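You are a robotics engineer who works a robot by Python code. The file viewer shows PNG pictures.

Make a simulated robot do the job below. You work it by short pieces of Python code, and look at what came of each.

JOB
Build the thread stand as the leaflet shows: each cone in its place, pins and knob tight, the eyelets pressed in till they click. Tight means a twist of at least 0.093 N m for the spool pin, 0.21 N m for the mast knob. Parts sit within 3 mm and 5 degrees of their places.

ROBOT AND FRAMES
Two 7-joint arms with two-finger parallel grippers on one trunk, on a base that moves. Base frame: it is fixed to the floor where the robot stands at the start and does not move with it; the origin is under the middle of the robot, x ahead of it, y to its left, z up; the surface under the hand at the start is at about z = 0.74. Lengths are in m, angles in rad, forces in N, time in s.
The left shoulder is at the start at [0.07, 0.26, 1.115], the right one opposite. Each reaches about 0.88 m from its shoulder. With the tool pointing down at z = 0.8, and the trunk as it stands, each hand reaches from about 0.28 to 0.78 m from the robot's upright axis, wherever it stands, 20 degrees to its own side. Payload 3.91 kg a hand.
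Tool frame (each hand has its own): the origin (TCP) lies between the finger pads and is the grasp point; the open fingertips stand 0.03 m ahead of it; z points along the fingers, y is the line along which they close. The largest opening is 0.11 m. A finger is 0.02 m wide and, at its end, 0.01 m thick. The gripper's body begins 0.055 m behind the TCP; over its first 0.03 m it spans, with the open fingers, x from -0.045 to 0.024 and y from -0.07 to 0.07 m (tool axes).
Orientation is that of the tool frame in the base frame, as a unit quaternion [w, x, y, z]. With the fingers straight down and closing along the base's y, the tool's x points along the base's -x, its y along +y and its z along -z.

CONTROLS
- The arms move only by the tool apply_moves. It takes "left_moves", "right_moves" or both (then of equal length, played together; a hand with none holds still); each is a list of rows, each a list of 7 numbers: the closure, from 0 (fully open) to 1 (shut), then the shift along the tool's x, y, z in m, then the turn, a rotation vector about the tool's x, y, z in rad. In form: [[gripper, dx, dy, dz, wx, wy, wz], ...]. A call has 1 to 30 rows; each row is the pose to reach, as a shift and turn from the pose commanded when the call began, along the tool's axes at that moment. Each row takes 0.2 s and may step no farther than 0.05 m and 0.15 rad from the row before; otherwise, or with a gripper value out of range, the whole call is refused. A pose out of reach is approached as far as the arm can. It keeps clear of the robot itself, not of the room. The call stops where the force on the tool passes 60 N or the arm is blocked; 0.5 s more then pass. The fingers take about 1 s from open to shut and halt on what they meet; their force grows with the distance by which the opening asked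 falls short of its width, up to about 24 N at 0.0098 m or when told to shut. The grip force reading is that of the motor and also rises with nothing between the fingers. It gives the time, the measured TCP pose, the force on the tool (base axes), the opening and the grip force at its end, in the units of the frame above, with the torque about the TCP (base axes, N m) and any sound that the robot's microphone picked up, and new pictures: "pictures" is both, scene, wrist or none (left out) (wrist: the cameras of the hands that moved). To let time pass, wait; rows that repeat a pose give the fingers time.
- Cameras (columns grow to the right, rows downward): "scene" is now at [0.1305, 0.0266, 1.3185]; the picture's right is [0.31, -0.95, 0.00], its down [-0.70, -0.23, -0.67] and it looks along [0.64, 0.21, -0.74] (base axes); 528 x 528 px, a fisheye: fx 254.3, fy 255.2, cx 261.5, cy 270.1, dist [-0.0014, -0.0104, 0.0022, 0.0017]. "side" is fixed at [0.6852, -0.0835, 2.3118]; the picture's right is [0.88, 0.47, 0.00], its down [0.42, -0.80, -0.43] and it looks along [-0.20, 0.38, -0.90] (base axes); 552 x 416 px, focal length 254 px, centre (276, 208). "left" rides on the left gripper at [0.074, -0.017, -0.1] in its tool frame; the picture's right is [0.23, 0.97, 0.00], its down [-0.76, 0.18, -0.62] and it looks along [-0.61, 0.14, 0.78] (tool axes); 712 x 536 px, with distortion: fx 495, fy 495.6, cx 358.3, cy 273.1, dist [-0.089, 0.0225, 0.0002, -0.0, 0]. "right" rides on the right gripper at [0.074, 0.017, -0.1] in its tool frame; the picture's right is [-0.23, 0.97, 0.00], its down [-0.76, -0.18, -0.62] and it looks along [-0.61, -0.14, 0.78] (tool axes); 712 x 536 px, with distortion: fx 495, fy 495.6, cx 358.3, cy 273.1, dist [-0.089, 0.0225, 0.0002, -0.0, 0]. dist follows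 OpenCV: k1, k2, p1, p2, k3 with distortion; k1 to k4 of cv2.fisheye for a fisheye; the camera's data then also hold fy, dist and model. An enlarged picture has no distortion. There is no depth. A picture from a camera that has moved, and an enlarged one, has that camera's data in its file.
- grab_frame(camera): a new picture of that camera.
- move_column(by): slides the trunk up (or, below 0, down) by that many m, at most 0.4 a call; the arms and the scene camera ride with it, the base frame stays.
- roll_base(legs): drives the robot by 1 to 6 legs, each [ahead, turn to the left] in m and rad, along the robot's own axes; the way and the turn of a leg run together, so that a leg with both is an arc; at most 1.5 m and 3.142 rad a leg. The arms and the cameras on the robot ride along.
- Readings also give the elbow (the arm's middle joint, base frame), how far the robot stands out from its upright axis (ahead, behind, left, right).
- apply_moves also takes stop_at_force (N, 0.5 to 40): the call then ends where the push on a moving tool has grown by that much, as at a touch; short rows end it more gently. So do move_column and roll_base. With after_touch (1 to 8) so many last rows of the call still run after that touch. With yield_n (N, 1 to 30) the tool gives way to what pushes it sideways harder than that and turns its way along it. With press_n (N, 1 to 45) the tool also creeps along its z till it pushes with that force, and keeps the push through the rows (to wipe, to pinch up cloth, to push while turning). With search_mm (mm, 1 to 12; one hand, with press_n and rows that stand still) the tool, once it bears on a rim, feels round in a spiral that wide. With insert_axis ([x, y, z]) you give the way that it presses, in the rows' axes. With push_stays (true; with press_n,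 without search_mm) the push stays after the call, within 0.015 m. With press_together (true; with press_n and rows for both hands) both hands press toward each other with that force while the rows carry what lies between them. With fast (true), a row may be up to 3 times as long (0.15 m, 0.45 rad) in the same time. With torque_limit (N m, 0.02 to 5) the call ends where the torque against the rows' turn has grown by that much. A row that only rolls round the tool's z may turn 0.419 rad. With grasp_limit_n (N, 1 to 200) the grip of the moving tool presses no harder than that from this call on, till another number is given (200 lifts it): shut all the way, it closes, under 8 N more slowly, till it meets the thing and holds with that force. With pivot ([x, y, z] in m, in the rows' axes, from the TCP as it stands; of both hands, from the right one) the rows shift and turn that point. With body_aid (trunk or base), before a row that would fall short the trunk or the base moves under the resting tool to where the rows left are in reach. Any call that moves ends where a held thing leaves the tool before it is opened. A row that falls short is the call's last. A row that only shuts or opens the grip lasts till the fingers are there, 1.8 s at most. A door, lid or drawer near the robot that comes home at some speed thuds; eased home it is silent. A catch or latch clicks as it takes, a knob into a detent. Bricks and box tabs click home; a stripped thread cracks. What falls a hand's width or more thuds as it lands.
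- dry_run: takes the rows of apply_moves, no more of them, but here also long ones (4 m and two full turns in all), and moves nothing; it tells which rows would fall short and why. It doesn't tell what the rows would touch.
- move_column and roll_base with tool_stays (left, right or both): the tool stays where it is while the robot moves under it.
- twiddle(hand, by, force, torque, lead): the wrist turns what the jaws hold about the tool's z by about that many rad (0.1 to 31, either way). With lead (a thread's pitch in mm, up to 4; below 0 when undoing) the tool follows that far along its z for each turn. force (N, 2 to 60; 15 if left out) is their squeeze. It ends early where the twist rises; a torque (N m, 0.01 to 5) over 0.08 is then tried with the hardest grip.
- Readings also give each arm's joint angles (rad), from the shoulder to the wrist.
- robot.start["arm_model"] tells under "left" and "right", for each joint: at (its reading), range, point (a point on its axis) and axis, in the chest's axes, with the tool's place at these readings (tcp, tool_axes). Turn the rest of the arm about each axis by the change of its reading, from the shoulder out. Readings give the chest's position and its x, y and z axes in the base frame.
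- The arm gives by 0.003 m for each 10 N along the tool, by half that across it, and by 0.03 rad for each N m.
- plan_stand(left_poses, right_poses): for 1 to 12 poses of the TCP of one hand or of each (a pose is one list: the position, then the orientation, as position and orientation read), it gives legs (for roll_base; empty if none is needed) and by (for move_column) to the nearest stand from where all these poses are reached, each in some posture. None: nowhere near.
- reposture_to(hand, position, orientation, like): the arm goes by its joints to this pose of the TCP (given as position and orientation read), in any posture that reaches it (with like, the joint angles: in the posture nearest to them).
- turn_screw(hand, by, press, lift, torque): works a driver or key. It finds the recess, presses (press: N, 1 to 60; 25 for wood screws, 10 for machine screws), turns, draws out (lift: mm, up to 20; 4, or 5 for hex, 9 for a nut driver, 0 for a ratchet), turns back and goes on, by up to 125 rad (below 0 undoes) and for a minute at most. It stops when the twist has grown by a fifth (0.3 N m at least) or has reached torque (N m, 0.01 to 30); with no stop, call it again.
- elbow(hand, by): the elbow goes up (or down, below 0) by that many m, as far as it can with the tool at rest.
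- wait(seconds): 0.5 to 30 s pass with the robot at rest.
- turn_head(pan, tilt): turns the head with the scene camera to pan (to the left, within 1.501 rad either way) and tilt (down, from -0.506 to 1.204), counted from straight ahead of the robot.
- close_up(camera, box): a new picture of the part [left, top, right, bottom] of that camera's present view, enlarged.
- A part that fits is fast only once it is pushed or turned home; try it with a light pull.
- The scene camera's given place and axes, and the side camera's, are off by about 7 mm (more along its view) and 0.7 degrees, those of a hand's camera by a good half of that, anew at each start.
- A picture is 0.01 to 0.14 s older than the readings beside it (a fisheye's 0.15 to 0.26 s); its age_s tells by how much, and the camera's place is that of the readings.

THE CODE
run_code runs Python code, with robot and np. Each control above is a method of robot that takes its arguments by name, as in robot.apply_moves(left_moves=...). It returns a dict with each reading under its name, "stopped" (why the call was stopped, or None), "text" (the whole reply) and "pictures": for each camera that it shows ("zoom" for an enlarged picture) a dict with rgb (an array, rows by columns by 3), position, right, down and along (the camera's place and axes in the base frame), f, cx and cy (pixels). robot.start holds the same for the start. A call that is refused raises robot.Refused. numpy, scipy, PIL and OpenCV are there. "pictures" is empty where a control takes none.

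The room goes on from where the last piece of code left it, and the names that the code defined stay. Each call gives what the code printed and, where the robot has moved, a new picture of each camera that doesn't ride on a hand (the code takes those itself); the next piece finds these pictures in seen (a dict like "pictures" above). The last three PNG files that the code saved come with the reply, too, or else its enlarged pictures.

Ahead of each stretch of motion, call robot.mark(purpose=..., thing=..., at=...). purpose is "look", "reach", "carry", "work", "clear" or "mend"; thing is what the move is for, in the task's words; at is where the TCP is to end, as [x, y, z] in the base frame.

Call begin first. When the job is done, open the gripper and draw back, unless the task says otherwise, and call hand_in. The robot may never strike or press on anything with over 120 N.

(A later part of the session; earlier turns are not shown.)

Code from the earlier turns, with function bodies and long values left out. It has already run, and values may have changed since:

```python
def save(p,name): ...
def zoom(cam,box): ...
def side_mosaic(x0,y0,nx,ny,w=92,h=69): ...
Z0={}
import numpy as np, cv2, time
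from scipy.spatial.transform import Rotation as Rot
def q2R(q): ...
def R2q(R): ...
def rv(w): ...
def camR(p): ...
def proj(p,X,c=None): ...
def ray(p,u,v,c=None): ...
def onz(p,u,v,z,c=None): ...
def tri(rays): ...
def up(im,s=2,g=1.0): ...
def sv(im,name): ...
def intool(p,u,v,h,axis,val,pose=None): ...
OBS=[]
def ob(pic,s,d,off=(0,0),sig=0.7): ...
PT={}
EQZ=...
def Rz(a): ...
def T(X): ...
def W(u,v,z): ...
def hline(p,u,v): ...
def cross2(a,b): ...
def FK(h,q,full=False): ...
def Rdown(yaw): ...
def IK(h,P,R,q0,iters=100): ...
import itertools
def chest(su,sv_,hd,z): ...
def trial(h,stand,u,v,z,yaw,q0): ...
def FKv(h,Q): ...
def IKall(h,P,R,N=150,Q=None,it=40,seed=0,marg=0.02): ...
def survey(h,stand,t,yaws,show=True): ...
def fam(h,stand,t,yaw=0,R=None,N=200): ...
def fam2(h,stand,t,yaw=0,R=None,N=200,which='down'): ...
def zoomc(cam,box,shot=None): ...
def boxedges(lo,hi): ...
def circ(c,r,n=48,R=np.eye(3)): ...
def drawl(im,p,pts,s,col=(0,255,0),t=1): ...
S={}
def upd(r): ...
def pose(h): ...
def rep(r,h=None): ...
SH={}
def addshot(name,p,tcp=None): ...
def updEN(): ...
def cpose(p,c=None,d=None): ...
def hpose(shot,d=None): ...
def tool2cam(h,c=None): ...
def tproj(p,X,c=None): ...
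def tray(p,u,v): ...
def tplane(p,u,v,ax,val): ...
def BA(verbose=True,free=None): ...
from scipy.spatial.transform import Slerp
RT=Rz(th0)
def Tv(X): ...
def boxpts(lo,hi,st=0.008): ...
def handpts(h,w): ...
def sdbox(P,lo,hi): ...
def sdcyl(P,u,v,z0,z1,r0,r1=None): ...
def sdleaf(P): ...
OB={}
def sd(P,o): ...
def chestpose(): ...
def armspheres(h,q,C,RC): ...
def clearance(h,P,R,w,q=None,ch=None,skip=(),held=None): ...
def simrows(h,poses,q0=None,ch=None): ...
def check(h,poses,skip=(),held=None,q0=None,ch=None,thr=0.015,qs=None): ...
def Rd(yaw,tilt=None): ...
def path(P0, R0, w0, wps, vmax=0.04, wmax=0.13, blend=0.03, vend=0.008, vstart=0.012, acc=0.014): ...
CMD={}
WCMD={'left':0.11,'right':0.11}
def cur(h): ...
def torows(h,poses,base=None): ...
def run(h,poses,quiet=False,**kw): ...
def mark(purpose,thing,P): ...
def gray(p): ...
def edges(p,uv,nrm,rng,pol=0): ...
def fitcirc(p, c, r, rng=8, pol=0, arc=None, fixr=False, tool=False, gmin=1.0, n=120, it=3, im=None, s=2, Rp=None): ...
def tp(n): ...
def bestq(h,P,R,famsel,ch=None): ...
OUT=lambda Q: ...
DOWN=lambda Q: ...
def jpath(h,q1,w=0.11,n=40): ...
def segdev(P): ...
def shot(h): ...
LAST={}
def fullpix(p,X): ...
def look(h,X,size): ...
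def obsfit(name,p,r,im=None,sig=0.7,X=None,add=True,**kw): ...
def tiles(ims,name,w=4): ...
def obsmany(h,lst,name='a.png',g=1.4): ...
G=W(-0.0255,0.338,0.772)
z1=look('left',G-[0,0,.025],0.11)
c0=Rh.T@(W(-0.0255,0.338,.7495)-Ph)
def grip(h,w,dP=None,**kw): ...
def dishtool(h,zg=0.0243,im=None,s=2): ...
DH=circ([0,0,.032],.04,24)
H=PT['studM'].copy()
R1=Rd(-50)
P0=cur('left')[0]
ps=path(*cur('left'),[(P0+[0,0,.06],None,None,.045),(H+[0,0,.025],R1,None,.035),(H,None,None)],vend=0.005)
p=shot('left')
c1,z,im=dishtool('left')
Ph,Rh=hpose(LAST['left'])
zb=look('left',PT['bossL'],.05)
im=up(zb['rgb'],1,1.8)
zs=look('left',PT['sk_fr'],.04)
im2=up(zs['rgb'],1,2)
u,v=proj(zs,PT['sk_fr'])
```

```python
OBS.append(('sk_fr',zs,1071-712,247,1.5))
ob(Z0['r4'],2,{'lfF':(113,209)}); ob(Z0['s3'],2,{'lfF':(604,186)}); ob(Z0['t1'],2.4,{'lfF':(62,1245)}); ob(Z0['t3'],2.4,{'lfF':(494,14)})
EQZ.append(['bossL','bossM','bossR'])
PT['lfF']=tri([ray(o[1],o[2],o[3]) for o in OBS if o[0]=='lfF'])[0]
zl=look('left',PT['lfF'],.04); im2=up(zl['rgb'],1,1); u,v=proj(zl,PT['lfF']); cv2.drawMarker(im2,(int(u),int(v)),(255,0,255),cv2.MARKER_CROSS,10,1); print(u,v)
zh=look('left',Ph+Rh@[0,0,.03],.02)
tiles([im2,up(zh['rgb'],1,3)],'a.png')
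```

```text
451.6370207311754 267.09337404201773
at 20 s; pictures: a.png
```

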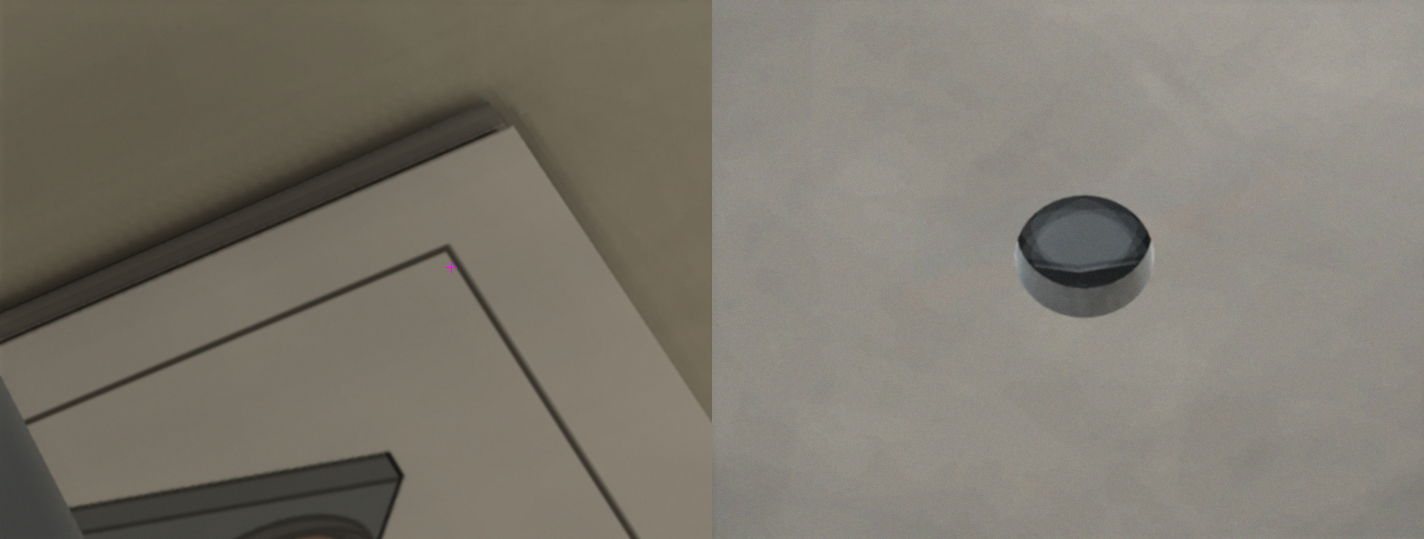

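```python
OBS.append(('lfF',zl,448.3,246.2,1.5))
for u,v,sx,sy in [(352,372,1,-1),(1101,533,1,1),(1034,684,-1,1)]: print(tplane(z,u/2,v/2,1,sy*0.0789/2))
BA()
print(SH[LAST['left']]['d'])
for n in ['studL','studM','studR','bossL','bossM','bossR','sk_fr','dishA','dishB','pin1','tabFL']: print(n,tp(n))
c1,z,im=dishtool('left',0.025)
Ph,Rh=hpose(LAST['left']); print('stud in tool',Rh.T@(PT['studM']-Ph),Rh.T@(PT['bossM']-Ph),'hand',T(Ph))
for u,v,sx,sy in [(352,372,1,-1),(1101,533,1,1),(1034,684,-1,1)]: print(tplane(z,u/2,v/2,1,sy*0.0789/2))
```

```text
[ 0.0089 -0.0394  0.0296]
[0.011  0.0394 0.0247]
[-0.009   0.0394  0.0242]
cost 49.8 n 189 ft [0.0094 0.0279]
scene [-0.0001  0.0022  0.0091  0.0113  0.0134 -0.0126] +- [0.001  0.0015 0.0015 0.0016 0.0016 0.0014]
side [ 0.0048  0.0043  0.006   0.0063  0.0073 -0.007 ] +- [0.0041 0.0036 0.0023 0.0023 0.0025 0.0014]
left [ 0.0011 -0.0004 -0.0043 -0.0092 -0.0008  0.0013] +- [0.0003 0.0011 0.0014 0.0016 0.0015 0.0013]
right [-0.0009 -0.0033  0.0049  0.0005 -0.0064  0.0026] +- [0.0003 0.0011 0.0014 0.0015 0.0015 0.0011]
[ 0.      0.0005 -0.0004 -0.0005  0.      0.0003]
studL [0.0001 0.0996 0.773 ]
studM [-0.0001 -0.0007  0.773 ]
studR [-0.0001 -0.1006  0.773 ]
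bossL [-0.0004  0.0994  0.7614]
bossM [-0.0004 -0.0006  0.7614]
bossR [-0.0005 -0.1005  0.7614]
sk_fr [ 0.0592 -0.0168  0.7909]
dishA [0.019  0.265  0.7424]
dishB [0.2815 0.4031 0.7424]
pin1 [0.139  0.1984 0.8328]
tabFL [-0.0831  0.508   0.7405]
dish in tool [0.0004 0.0002 0.0247] 113 8.147683708107204e-05
stud in tool [ 0.0015 -0.0008  0.039 ] [ 0.0019 -0.0009  0.0506] hand [ 0.0015 -0.0012  0.8119]
[ 0.0088 -0.0394  0.0304]
[0.011  0.0394 0.0254]
[-0.0089  0.0394  0.0249]
at 20 s; pictures: 077_zoom.png
```

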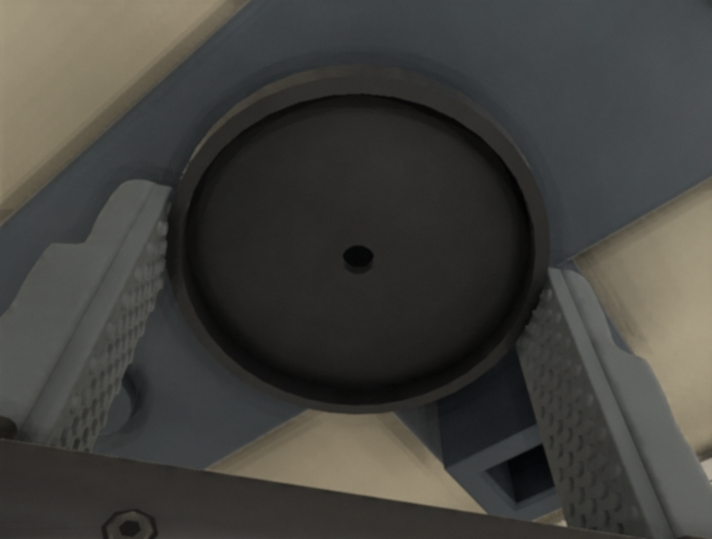

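```python
def lower(h,dxy,dz,zlat=0.004,F=4,step=0.005,**kw):
    P,R,w=cur(h); d=np.array([dxy[0],dxy[1],0.])
    n=max(1,int(np.ceil((dz-zlat)/step)))
    ps=[(P+d-[0,0,zlat*.5],R,w),(P+d-[0,0,zlat],R,w)]+[(P+d-[0,0,zlat+(dz-zlat)*(i+1)/n],R,w) for i in range(n)]
    return run(h,ps,stop_at_force=F,**kw)
dw=(PT['studM']+PT['bossM'])/2-(Ph+Rh@(c1+[0,0,.007])); print(dw)
r=lower('left',dw,0.0195,zlat=0.003)
p=shot('left'); c1,z,im=dishtool('left',0.025); sv(im,'a.png'); Ph,Rh=hpose(LAST['left']); print(T(Ph))
```

```text
[-0.0017  0.0001 -0.013 ]
t 21.9 stopped: stopped in row 6 (left hand): the force on the tool changed by as much as was asked; the commanded pose now lies on the row's line, as far along as the tool got
  left T [ 0.0005 -0.0025  0.7954] yaw -49.9 zdir [-0.0002 -0.0045 -1.    ] w 0.0789 gf 24.4 F [0.5, -0.1, 0.1] M [0.0, 0.02, 0.03]
    q [1.22, -0.04, -2.002, 1.628, -1.171, -0.374, 2.384] el [0.057 0.208 1.153]
  * left joints allow a turn about the tool's z of : [2.094, -0.698]
    off cmd mm [ 0.3 -0.8  5.9] mrad [-4.5  0.2  2.5]
dish in tool [0.0005 0.0004 0.0249] 113 8.025126477543395e-05
[ 0.0008 -0.0016  0.7948]
at 22 s; pictures: scene, side, a.png
```

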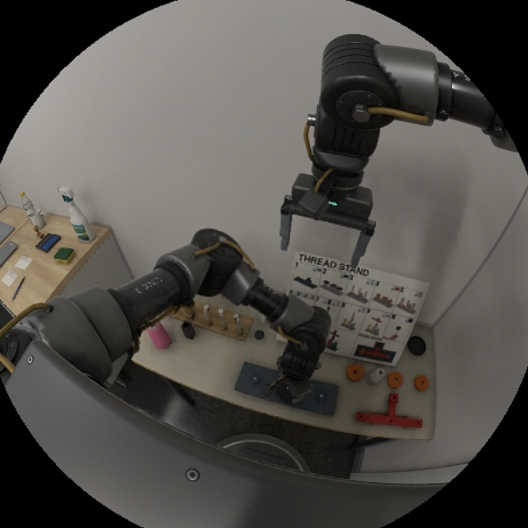

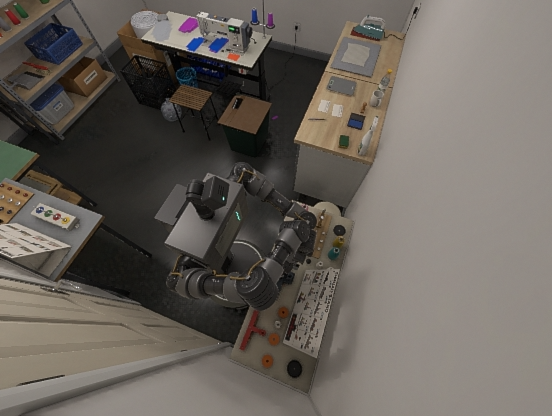

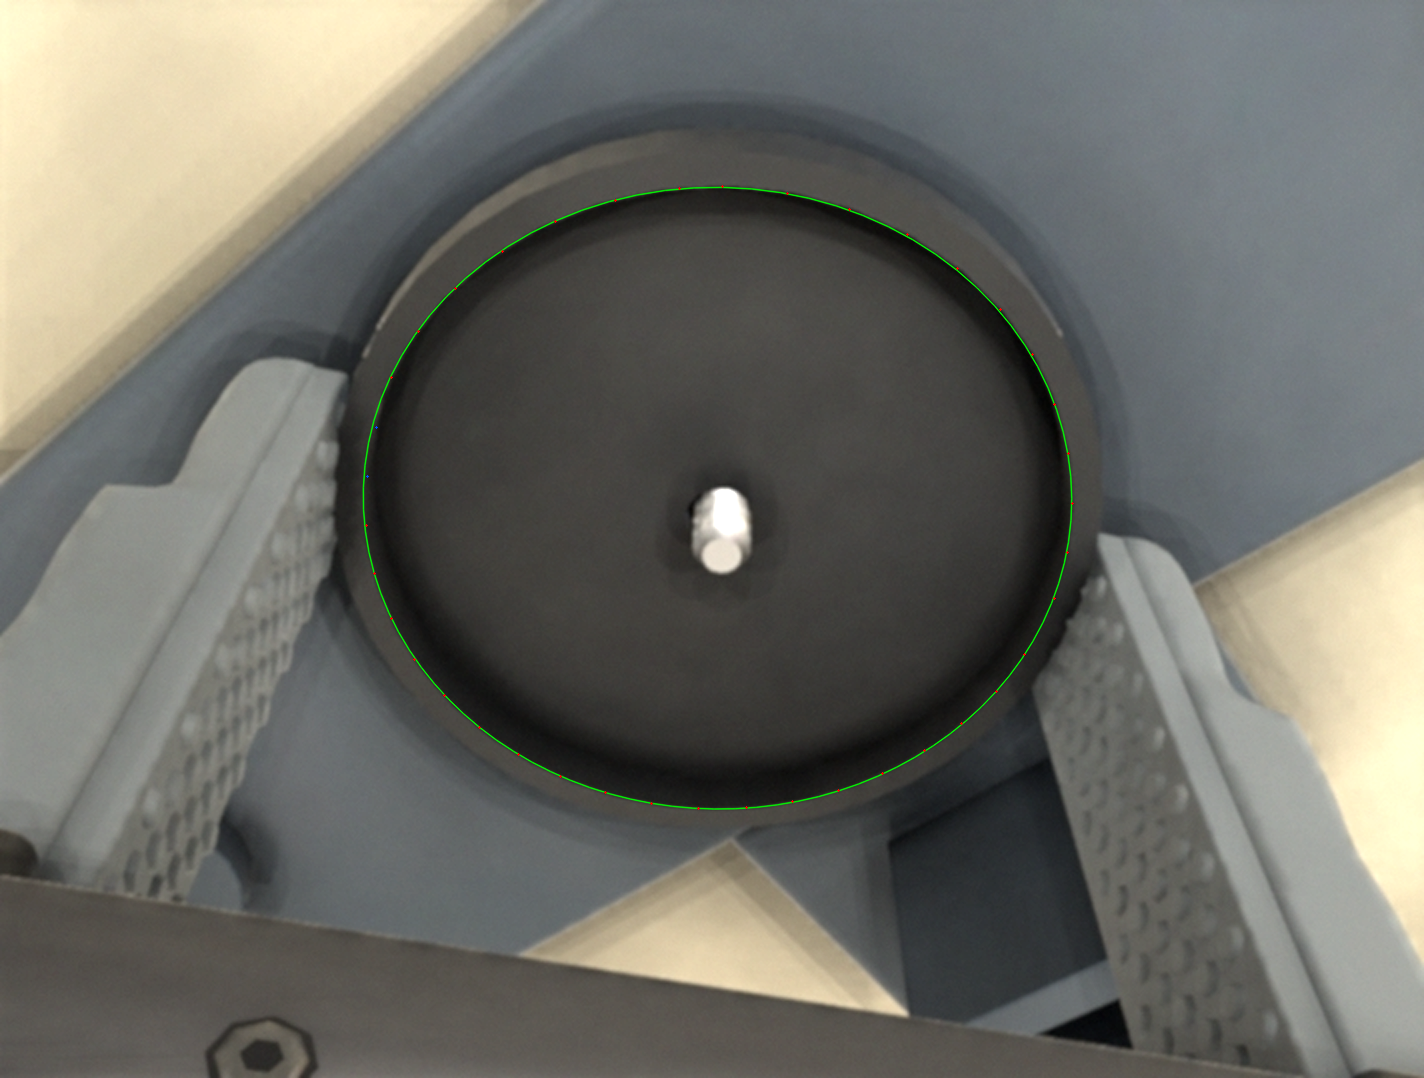

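```python
def run(h,poses,quiet=False,**kw):
    n=len(poses); k=int(np.ceil(n/30)); r=None
    for j in range(k):
        ch=poses[j*n//k:(j+1)*n//k]; P0,R0,_=cur(h)
        r=upd(robot.apply_moves(**{h+'_moves':torows(h,ch)},**kw)); WCMD[h]=ch[-1][2]
        special=any(x in kw for x in('press_n','yield_n'))
        if special: CMD[h]=None
        elif r['stopped']:
            if "row's line" in r['stopped'] and 'after_touch' not in kw:
                Pm=pose(h)[0]; L=[(P0,R0)]+[c[:2] for c in ch]; best=None
                for (a,Ra),(b,Rb) in zip(L[:-1],L[1:]):
                    t=np.clip((Pm-a)@(b-a)/max(1e-12,(b-a)@(b-a)),0,1); X=a+t*(b-a); d=np.linalg.norm(X-Pm)
                    if best is None or d<best[0]: best=(d,X,Slerp([0,1],Rot.from_matrix([Ra,Rb]))(t).as_matrix())
                CMD[h]=best[1:]
            else: CMD[h]=None
        else: CMD[h]=(ch[-1][0],ch[-1][1])
        if r['stopped']: break
    if not quiet:
        rep(r,h); P,R=pose(h); print('    off cmd mm',(RT.T@(P-poses[-1][0])*1e3).round(1),'mrad',(RT.T@Rot.from_matrix(R@poses[-1][1].T).as_rotvec()*1e3).round(1))
    return r
CMD['left']=(np.array([H[0]+dw[0],H[1]+dw[1],0.7945]),R1)
obsmany('left',[('studM',.0021,dict(pol=0,rng=12))])
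OB['dishM']=('cyl',0,-.0007,.76,.7695,.04,.04)
def release(h,w,thing,P_end):
    mark('clear',thing,P_end); P,R,_=cur(h); return [(P,R,w)]
P0=cur('left')[0]; G=np.array([*PT['dishB'][:2],0.7715]); Hv=G+[0,0,.04]
ps=path(P0,R1,0.094,[(P0+[0,0,.06],None,None,.04),(W(.13,.27,.94),None,None,.08),(G+[0,0,.165],Rd(-90),0.1,.05),(Hv,None,None)])
check('left',ps)
print(robot.dry_run(left_moves=torows('left',ps))['text'])
```

```text
studM d mm [0.42 0.4  0.  ] r 2.00 n 110 e 0.011
 check left 19 rows; ik err max 0.0001 q end [ 1.31  0.34 -2.3   0.49 -0.88  0.54  0.46] | finger-socket 13mm@0, arm-backwall 35mm@15
every row is in reach
at 22 s; pictures: scene, side, a.png
```

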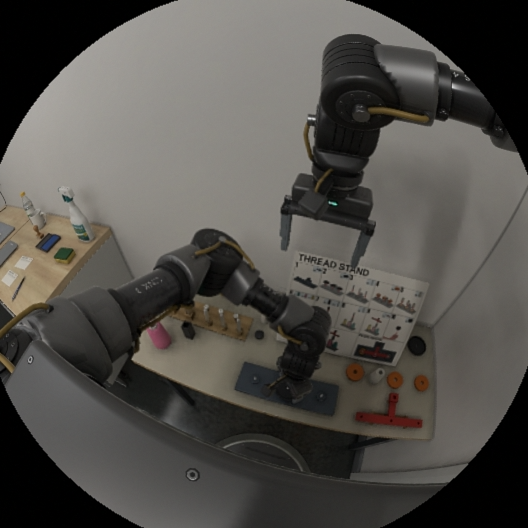

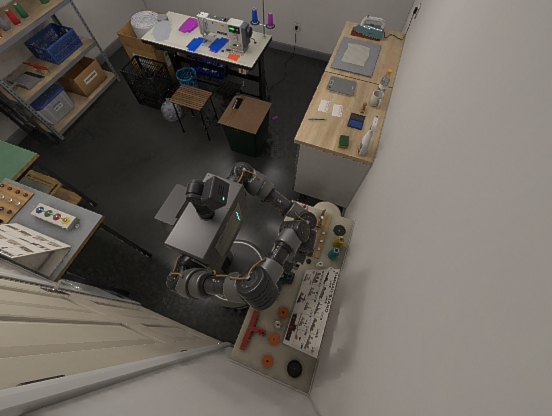

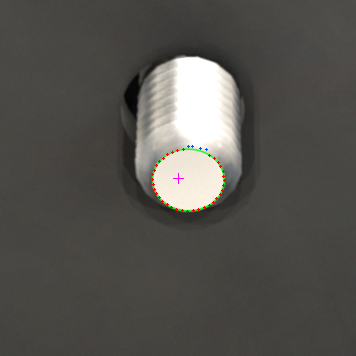

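```python
full=ps+[(G+[0,0,.02],Rd(-90),.1),(G,Rd(-90),.1)]
check('left',full); print(robot.dry_run(left_moves=torows('left',full))['text'])
```

```text
check left 21 rows; ik err max 0.0010 q end [ 1.18  0.24 -2.56  0.26 -0.65  0.77  0.65] | finger-table 1mm@20, finger-dishB 10mm@20, finger-rack 11mm@20, finger-socket 13mm@0, arm-backwall 35mm@15
every row is in reach
at 22 s; pictures: scene, side
```

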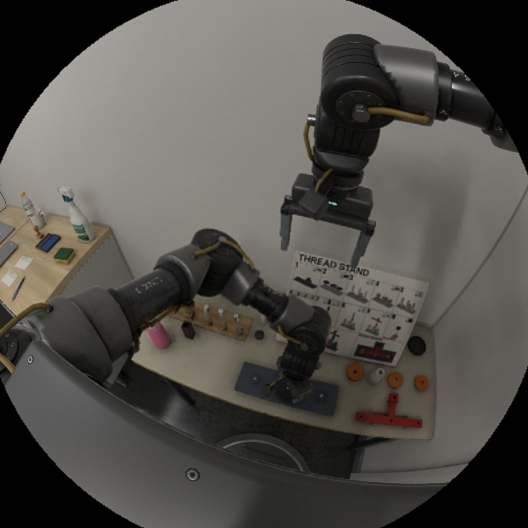

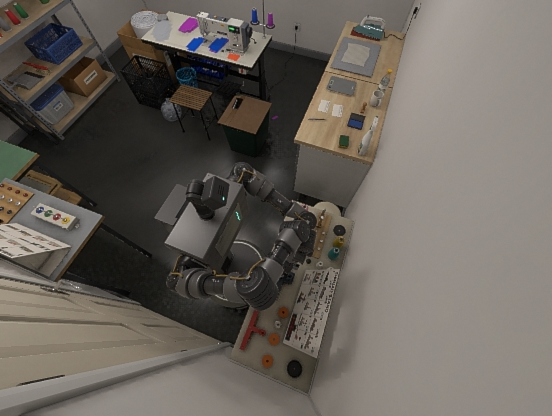

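```python
mark('clear','first black dish',P0+[0,0,.06])
r=grip('left',0.094); 
mark('reach','second black dish',G)
r=run('left',ps); print(S['chest position'])
p=shot('left'); sv(up(p['rgb'],1.5,1.3),'b.png')
z=look('left',PT['dishB'],0.11); im=up(z['rgb'],2,1.6)
c,rr,n,e=fitcirc(z,[*PT['dishB'][:2],.7484],.037,pol=1,rng=8,im=im); print(T(c),rr,n,e); sv(im,'a.png')
Ph,Rh=hpose(LAST['left']); print('tool',Rh.T@(c-Ph),T(Ph))
```

```text
t 22.8 stopped: None
  left T [ 0.0005 -0.0025  0.7953] yaw -49.9 zdir [-0.0002 -0.0045 -1.    ] w 0.0937 gf 0.0 F [1.1, 0.0, -0.2] M [0.0, -0.02, -0.02]
    q [1.218, -0.04, -2.002, 1.627, -1.169, -0.374, 2.382] el [0.057 0.208 1.153]
  * left joints allow a turn about the tool's z of : [2.094, -0.698]
    off cmd mm [ 0.3 -0.8  0.8] mrad [-4.5  0.2  2.5]
t 27.0 stopped: None
  left T [0.282  0.4045 0.8127] yaw -89.9 zdir [ 0.0015  0.0013 -1.    ] w 0.0995 gf 0.0 F [-0.1, -1.0, 0.3] M [0.01, 0.01, -0.02]
    q [1.299, 0.325, -2.297, 0.442, -0.892, 0.555, 0.438] el [0.057 0.351 1.174]
  * left joints allow a turn about the tool's z of : [3.665, -2.618]
    off cmd mm [0.5 1.5 1.2] mrad [ 1.3 -1.5  1.4]
[0.202, 0.166, 1.2939]
[0.2802 0.4036 0.7484] 0.036971768902554915 120 6.386361132648884e-05
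tool [-0.001  -0.002   0.0639] [0.282  0.4045 0.8123]
at 27 s; pictures: scene, side, b.png, a.png
```

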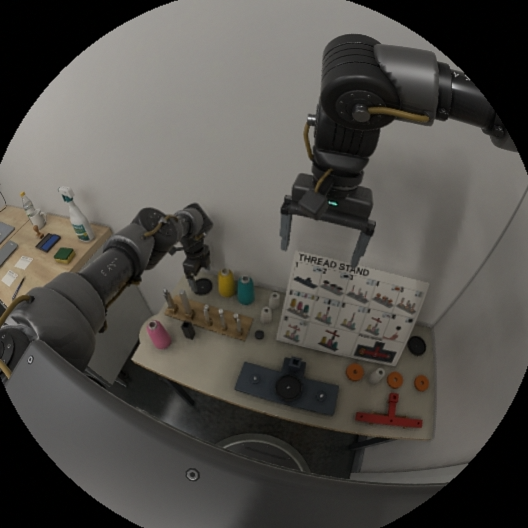

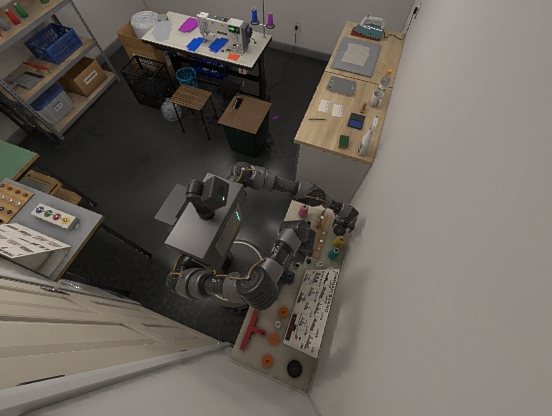

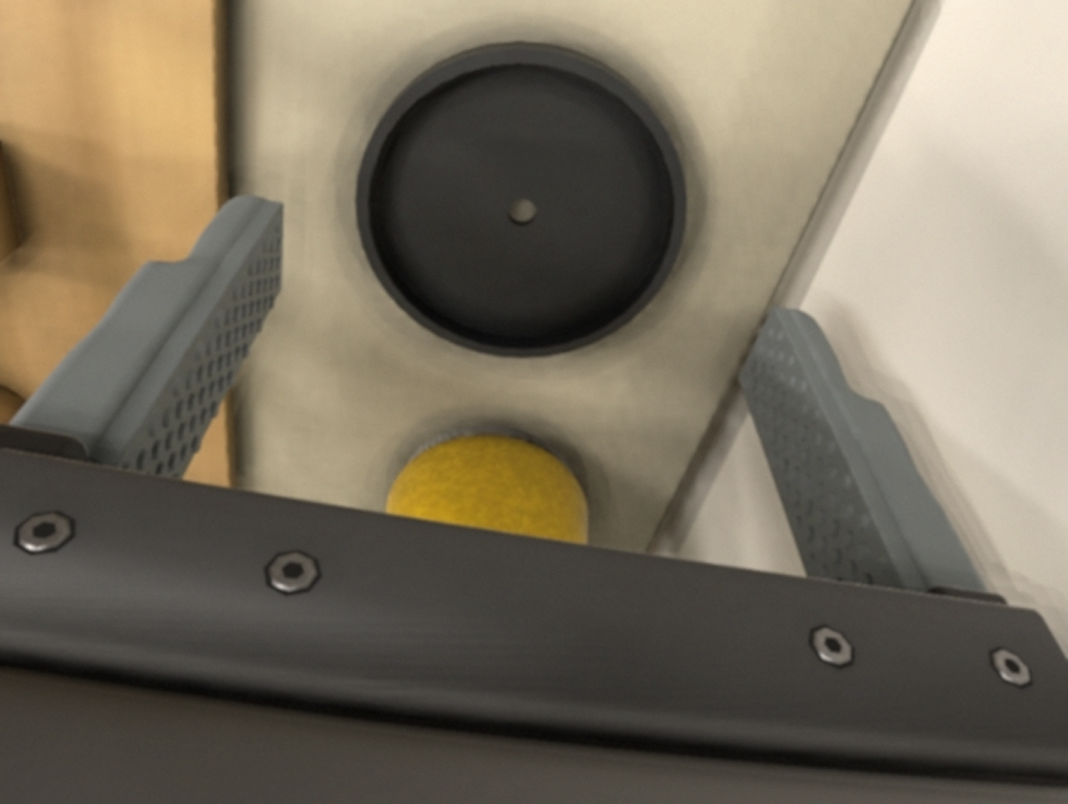

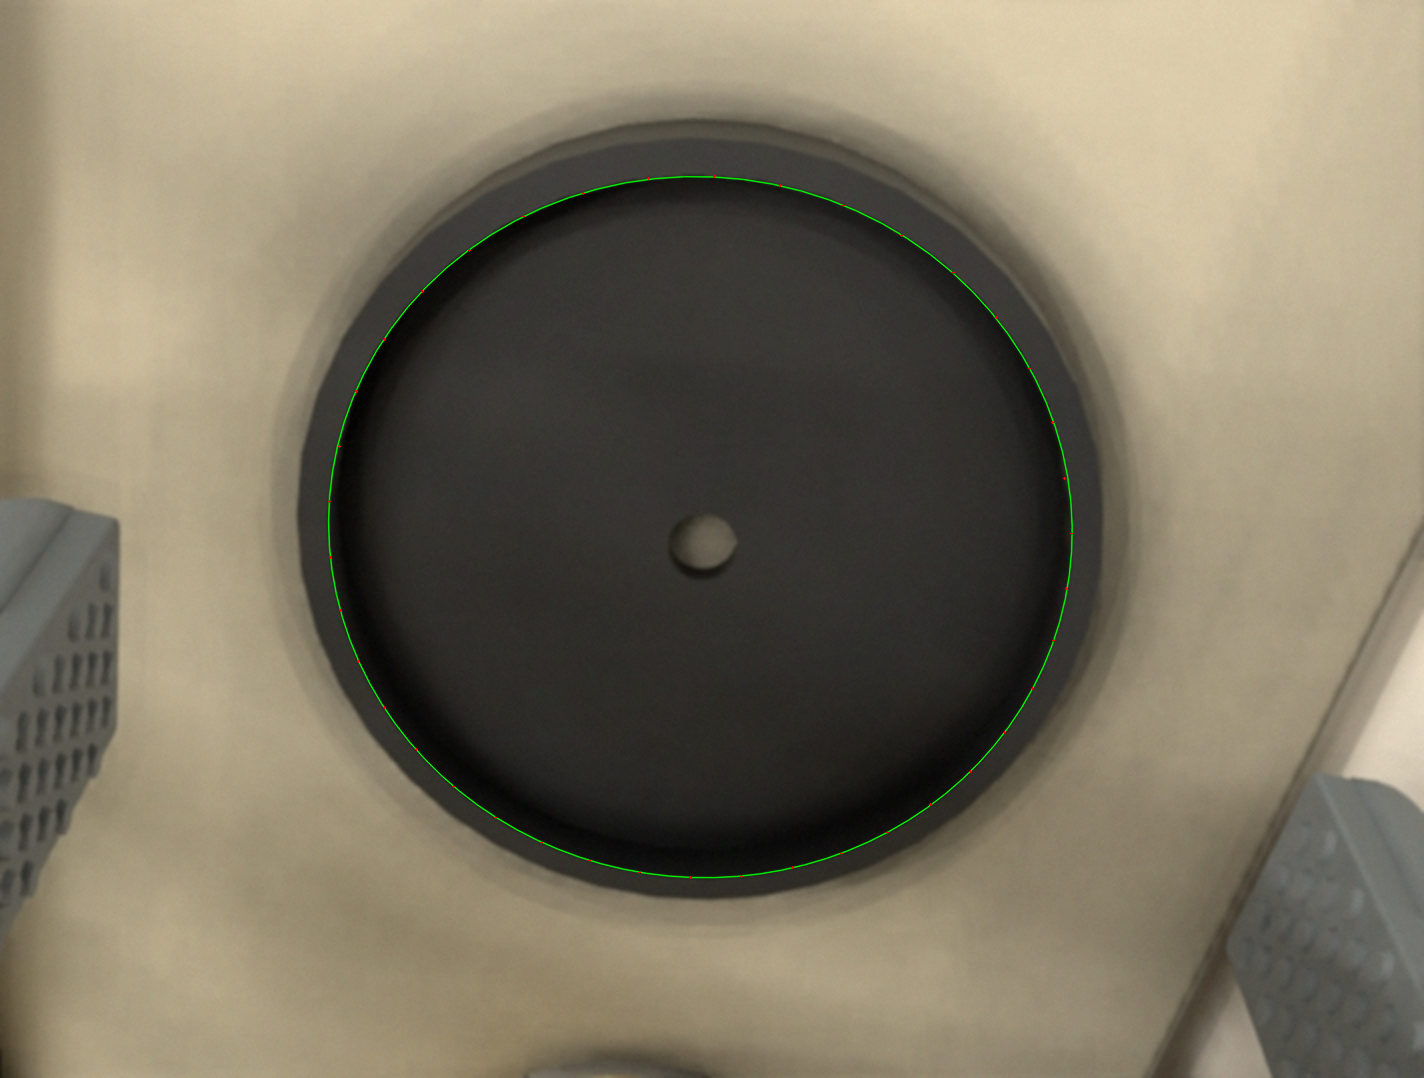

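```python
def column(by,**kw):
    r=upd(robot.move_column(by=float(by),**kw))
    for h in ['left','right']:
        if CMD.get(h) is not None: CMD[h]=(CMD[h][0]+[0,0,by],CMD[h][1]) if not r['stopped'] else None
    print('column',r['stopped'],S['chest position']); return r
def dishtool(h,zg=0.0243,c0=(0,0)):
    Ph,Rh=hpose(LAST[h]); z=look(h,Ph+Rh@[0,0,zg],0.11); o=tool2cam(h)[0]; best=None
    for dx,dy in itertools.product([-.002,0,.002],[-.002,0,.002]):
        try: x=fitcirc(z,np.array([c0[0]+dx,c0[1]+dy,zg]),.037,pol=1,rng=7,tool=True,n=60,it=2)
        except Exception: continue
        if abs(x[1]-.037)<.0012 and (best is None or x[2]>best[2]): best=x
    im=up(z['rgb'],2,1.6); c1,r1,n,e=fitcirc(z,best[0],best[1],pol=1,rng=4,tool=True,im=im)
    c1=o+(c1-o)*.037/r1; print('dish in tool',c1,n,e); return c1,z,im
r=column(-0.040); rep(r,'left')
shot('left'); c1,z,im=dishtool('left'); sv(im,'a.png')
if np.hypot(*c1[:2])<.004 and c1[2]<.0255:
    r=grip('left',0.066)
    shot('left'); c1,z,im=dishtool('left'); sv(im,'a.png')
```

```text
column None [0.2006, 0.1648, 1.2539]
t 28.1 stopped: None
  left T [0.2828 0.405  0.7723] yaw -89.9 zdir [ 0.0015  0.0013 -1.    ] w 0.0995 gf 0.0 F [0.1, 0.5, -0.2] M [0.01, -0.01, -0.01]
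    q [1.297, 0.319, -2.309, 0.44, -0.885, 0.562, 0.447] el [0.056 0.349 1.131]
dish in tool [-0.001  -0.0024  0.0241] 120 7.7121143717979e-05
t 28.8 stopped: None
  left T [0.2831 0.4051 0.7722] yaw -89.9 zdir [ 0.0015  0.0013 -1.    ] w 0.0784 gf 24.3 F [0.5, -0.6, -0.4] M [-0.04, 0.0, -0.01]
    q [1.299, 0.323, -2.302, 0.447, -0.888, 0.555, 0.445] el [0.056 0.352 1.134]
  * left joints allow a turn about the tool's z of : [3.665, -2.618]
    off cmd mm [1.6 2.1 0.7] mrad [ 1.3 -1.5  1.4]
dish in tool [-0.0013  0.0003  0.024 ] 108 7.123754238368858e-05
at 29 s; pictures: scene, side, a.png
```

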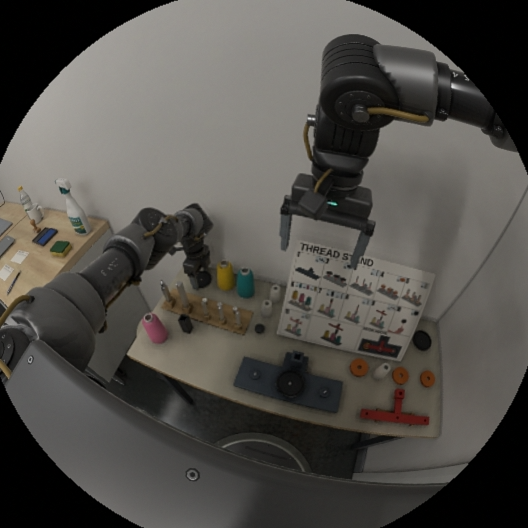

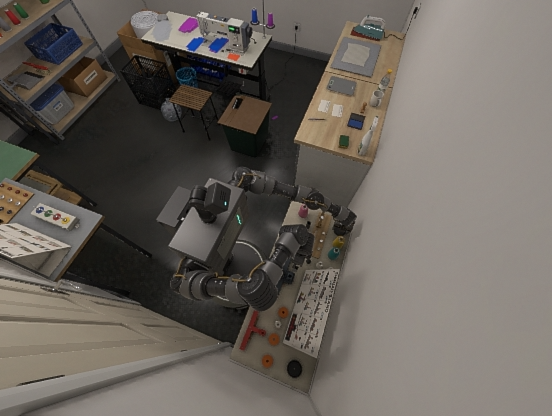

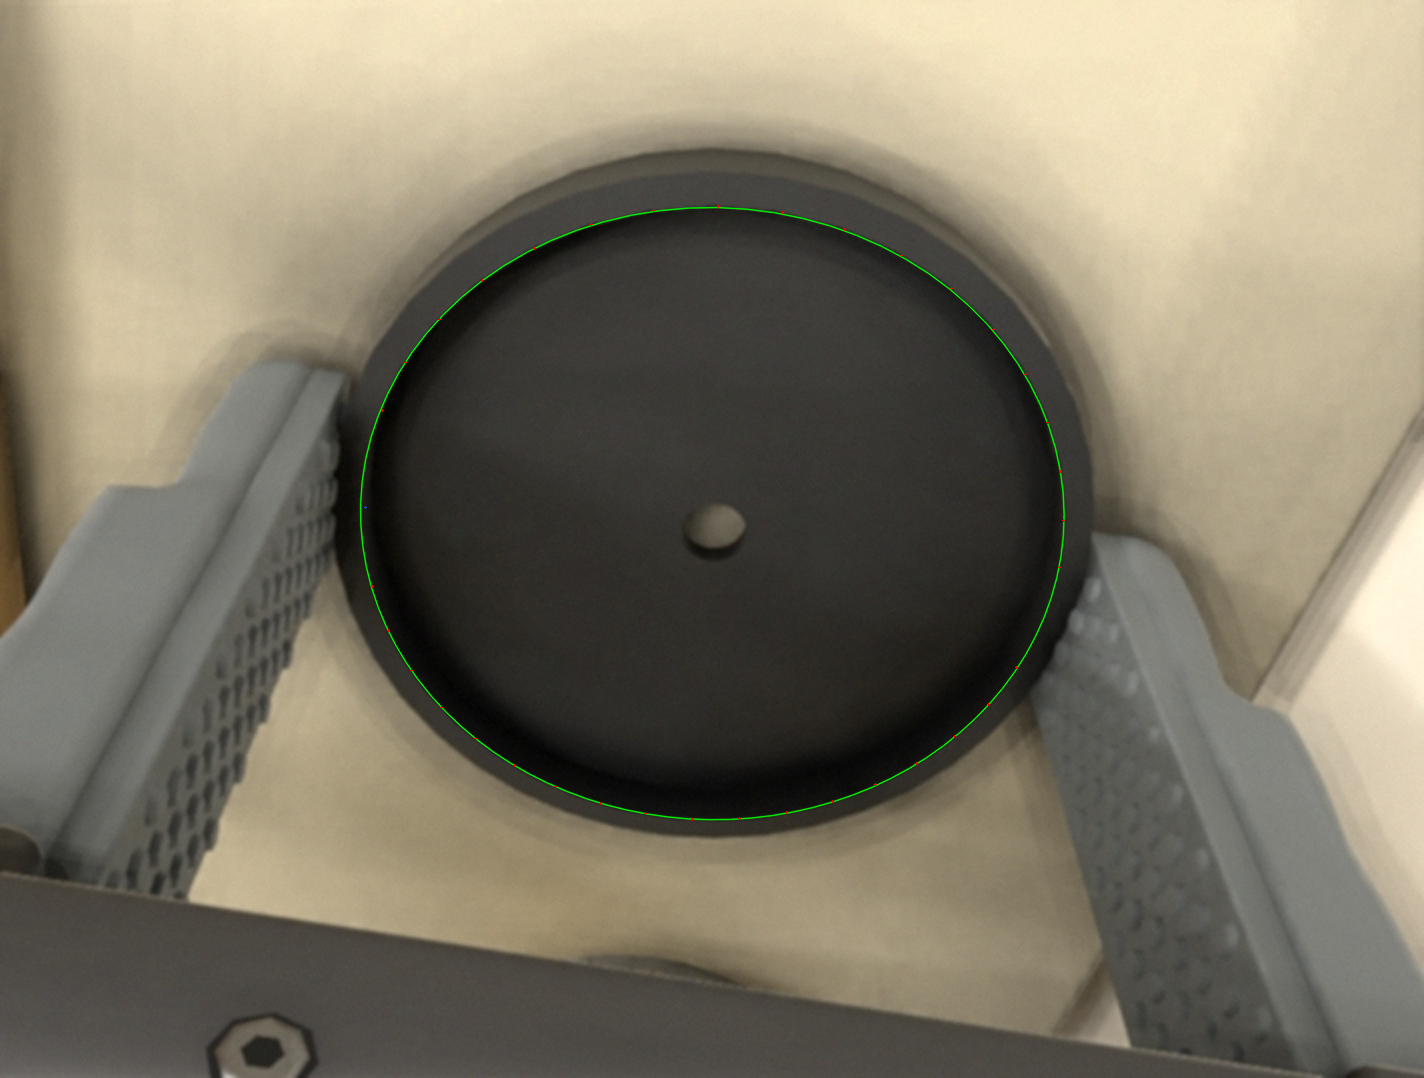

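```python
del OB['dishB']
R1=Rd(-70); H=PT['studL'].copy(); H[2]=0.8095; H[:2]-=(R1@c1)[:2]
mark('carry','second black dish',H-[0,0,.016])
r=column(0.05)
P0=cur('left')[0]
ps=path(*cur('left'),[(P0+[0,0,.115],None,None,.06),(W(.13,.26,.94),None,None,.08),(H+[0,0,.05],R1,None,.045),(H,None,None)],vend=0.005); check('left',ps,held=DH)
r=run('left',ps)
p=shot('left'); c1,z,im=dishtool('left',c1[2],c1[:2]); sv(im,'a.png'); sv(up(p['rgb'],1.5,1.4),'b.png')
Ph,Rh=hpose(LAST['left']); print('stud in tool',Rh.T@(PT['studL']-Ph))
```

```text
column None [0.2019, 0.1655, 1.3046]
 check left 17 rows; ik err max 0.0001 q end [ 1.2   0.24 -1.97  1.85 -1.2  -0.48  1.96] | arm-backwall 35mm@0
t 33.8 stopped: None
  left T [0.0015 0.1015 0.8086] yaw -70.0 zdir [-0.0044  0.0009 -1.    ] w 0.0783 gf 23.9 F [0.7, 0.3, -0.6] M [-0.02, -0.03, 0.03]
    q [1.232, 0.23, -2.005, 1.848, -1.159, -0.45, 1.962] el [0.058 0.311 1.165]
  * left joints allow a turn about the tool's z of : [5.061, -1.047]
    off cmd mm [ 2.   0.8 -0.9] mrad [0.9 4.4 0.5]
dish in tool [-0.0014  0.0002  0.0242] 114 7.765662626166526e-05
stud in tool [-0.0011 -0.0016  0.0354]
at 34 s; pictures: scene, side, a.png, b.png
```

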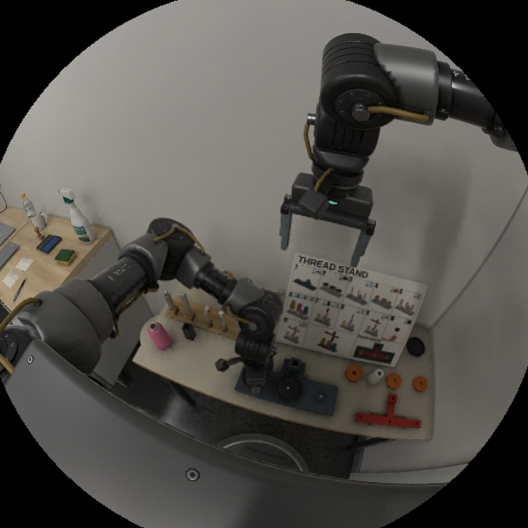

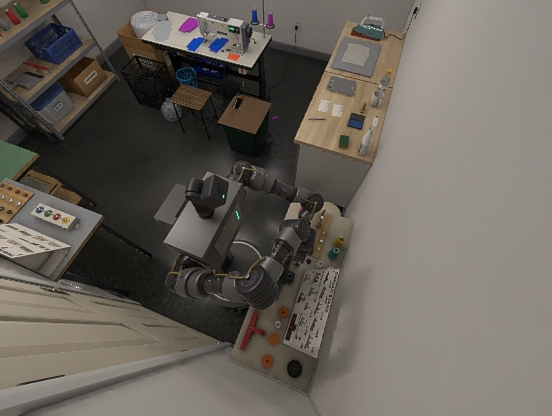

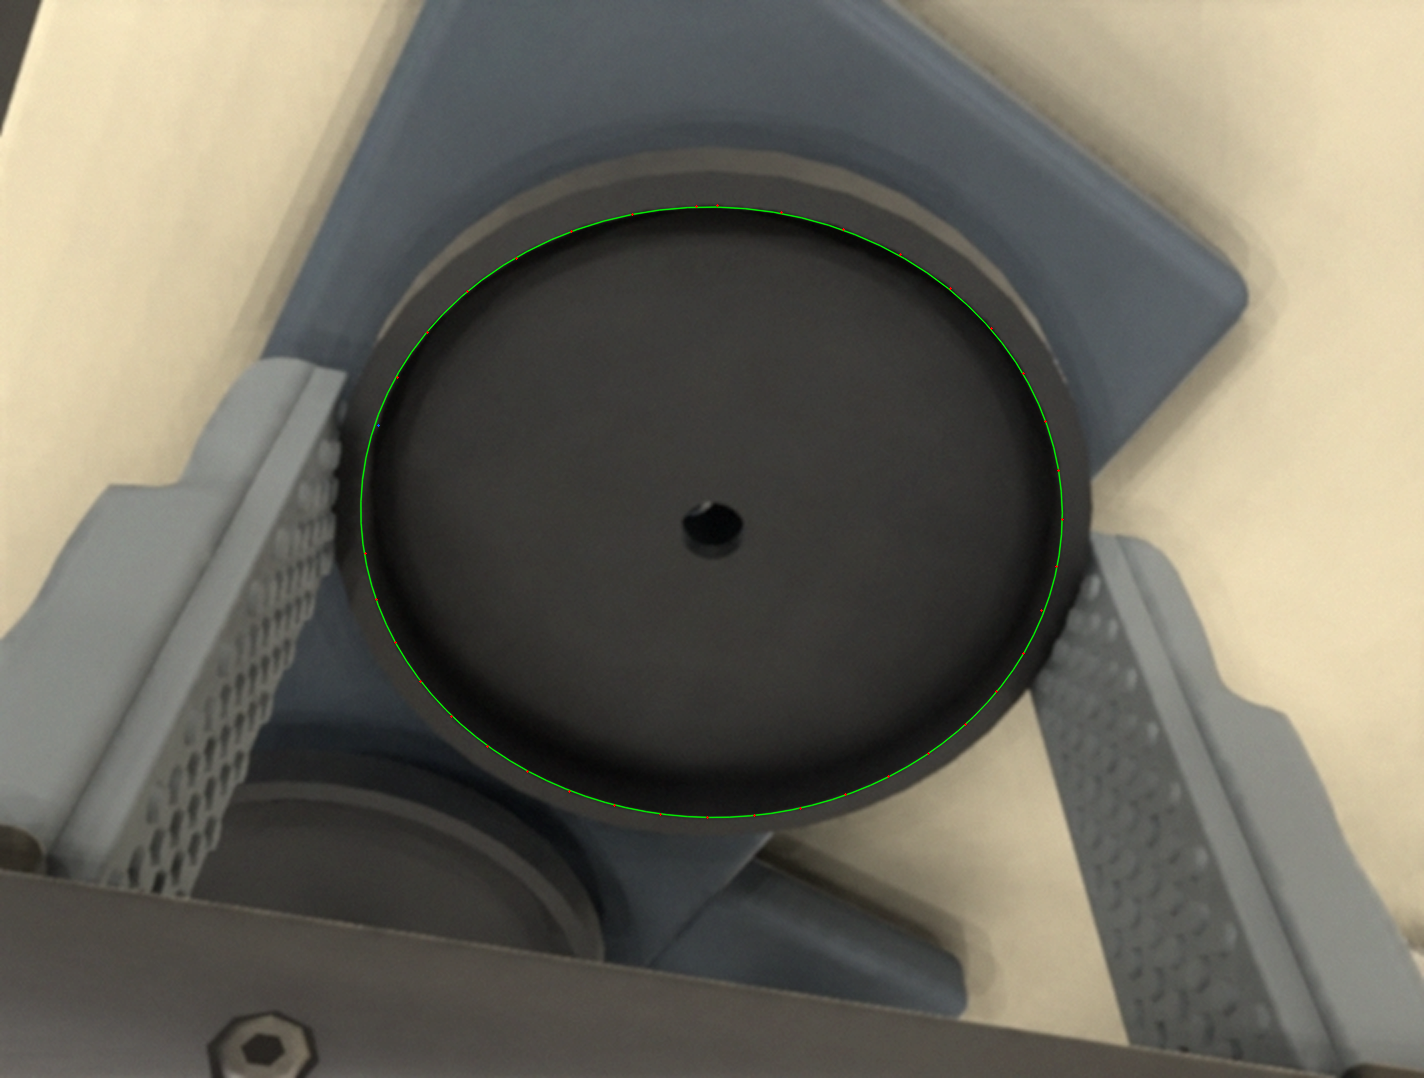

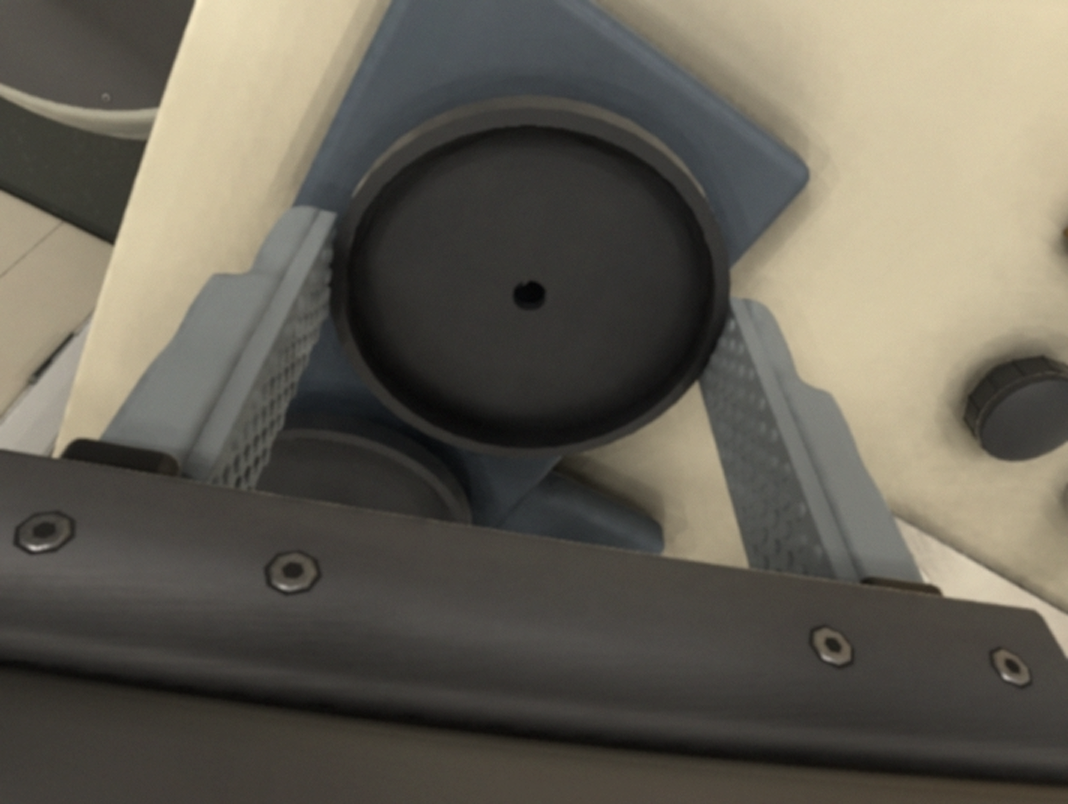

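```python
zh=look('left',PT['studL'],.02); im=up(zh['rgb'],1,3)
drawl(im,zh,circ(PT['studL'],.002),1); drawl(im,zh,circ(PT['studL']-[0,0,.001],.003),1,(255,255,0))
dw=(PT['studL']+PT['bossL'])/2-(Ph+Rh@(c1+[0,0,.007])); print(dw)
r=lower('left',dw,0.0175,zlat=0.002)
p=shot('left'); zh=look('left',PT['studL'],.05); Ph,Rh=hpose(LAST['left']); print(T(Ph))
tiles([im,up(zh['rgb'],1,1.5)],'a.png')
```

```text
[-0.0019 -0.0007 -0.0101]
t 35.8 stopped: stopped in row 6 (left hand): the force on the tool changed by as much as was asked; the commanded pose now lies on the row's line, as far along as the tool got
  left T [-0.0007  0.1     0.7937] yaw -70.0 zdir [-0.0009 -0.0044 -1.    ] w 0.0783 gf 24.3 F [-0.9, -0.3, -0.4] M [0.0, -0.01, -0.01]
    q [1.199, 0.23, -2.014, 1.819, -1.134, -0.476, 1.93] el [0.056 0.309 1.155]
  * left joints allow a turn about the tool's z of : [5.061, -1.047]
    off cmd mm [ 1.8 -0.2  1.7] mrad [-4.4  0.9  0.5]
[-0.001   0.1008  0.7938]
at 36 s; pictures: scene, side, a.png
```

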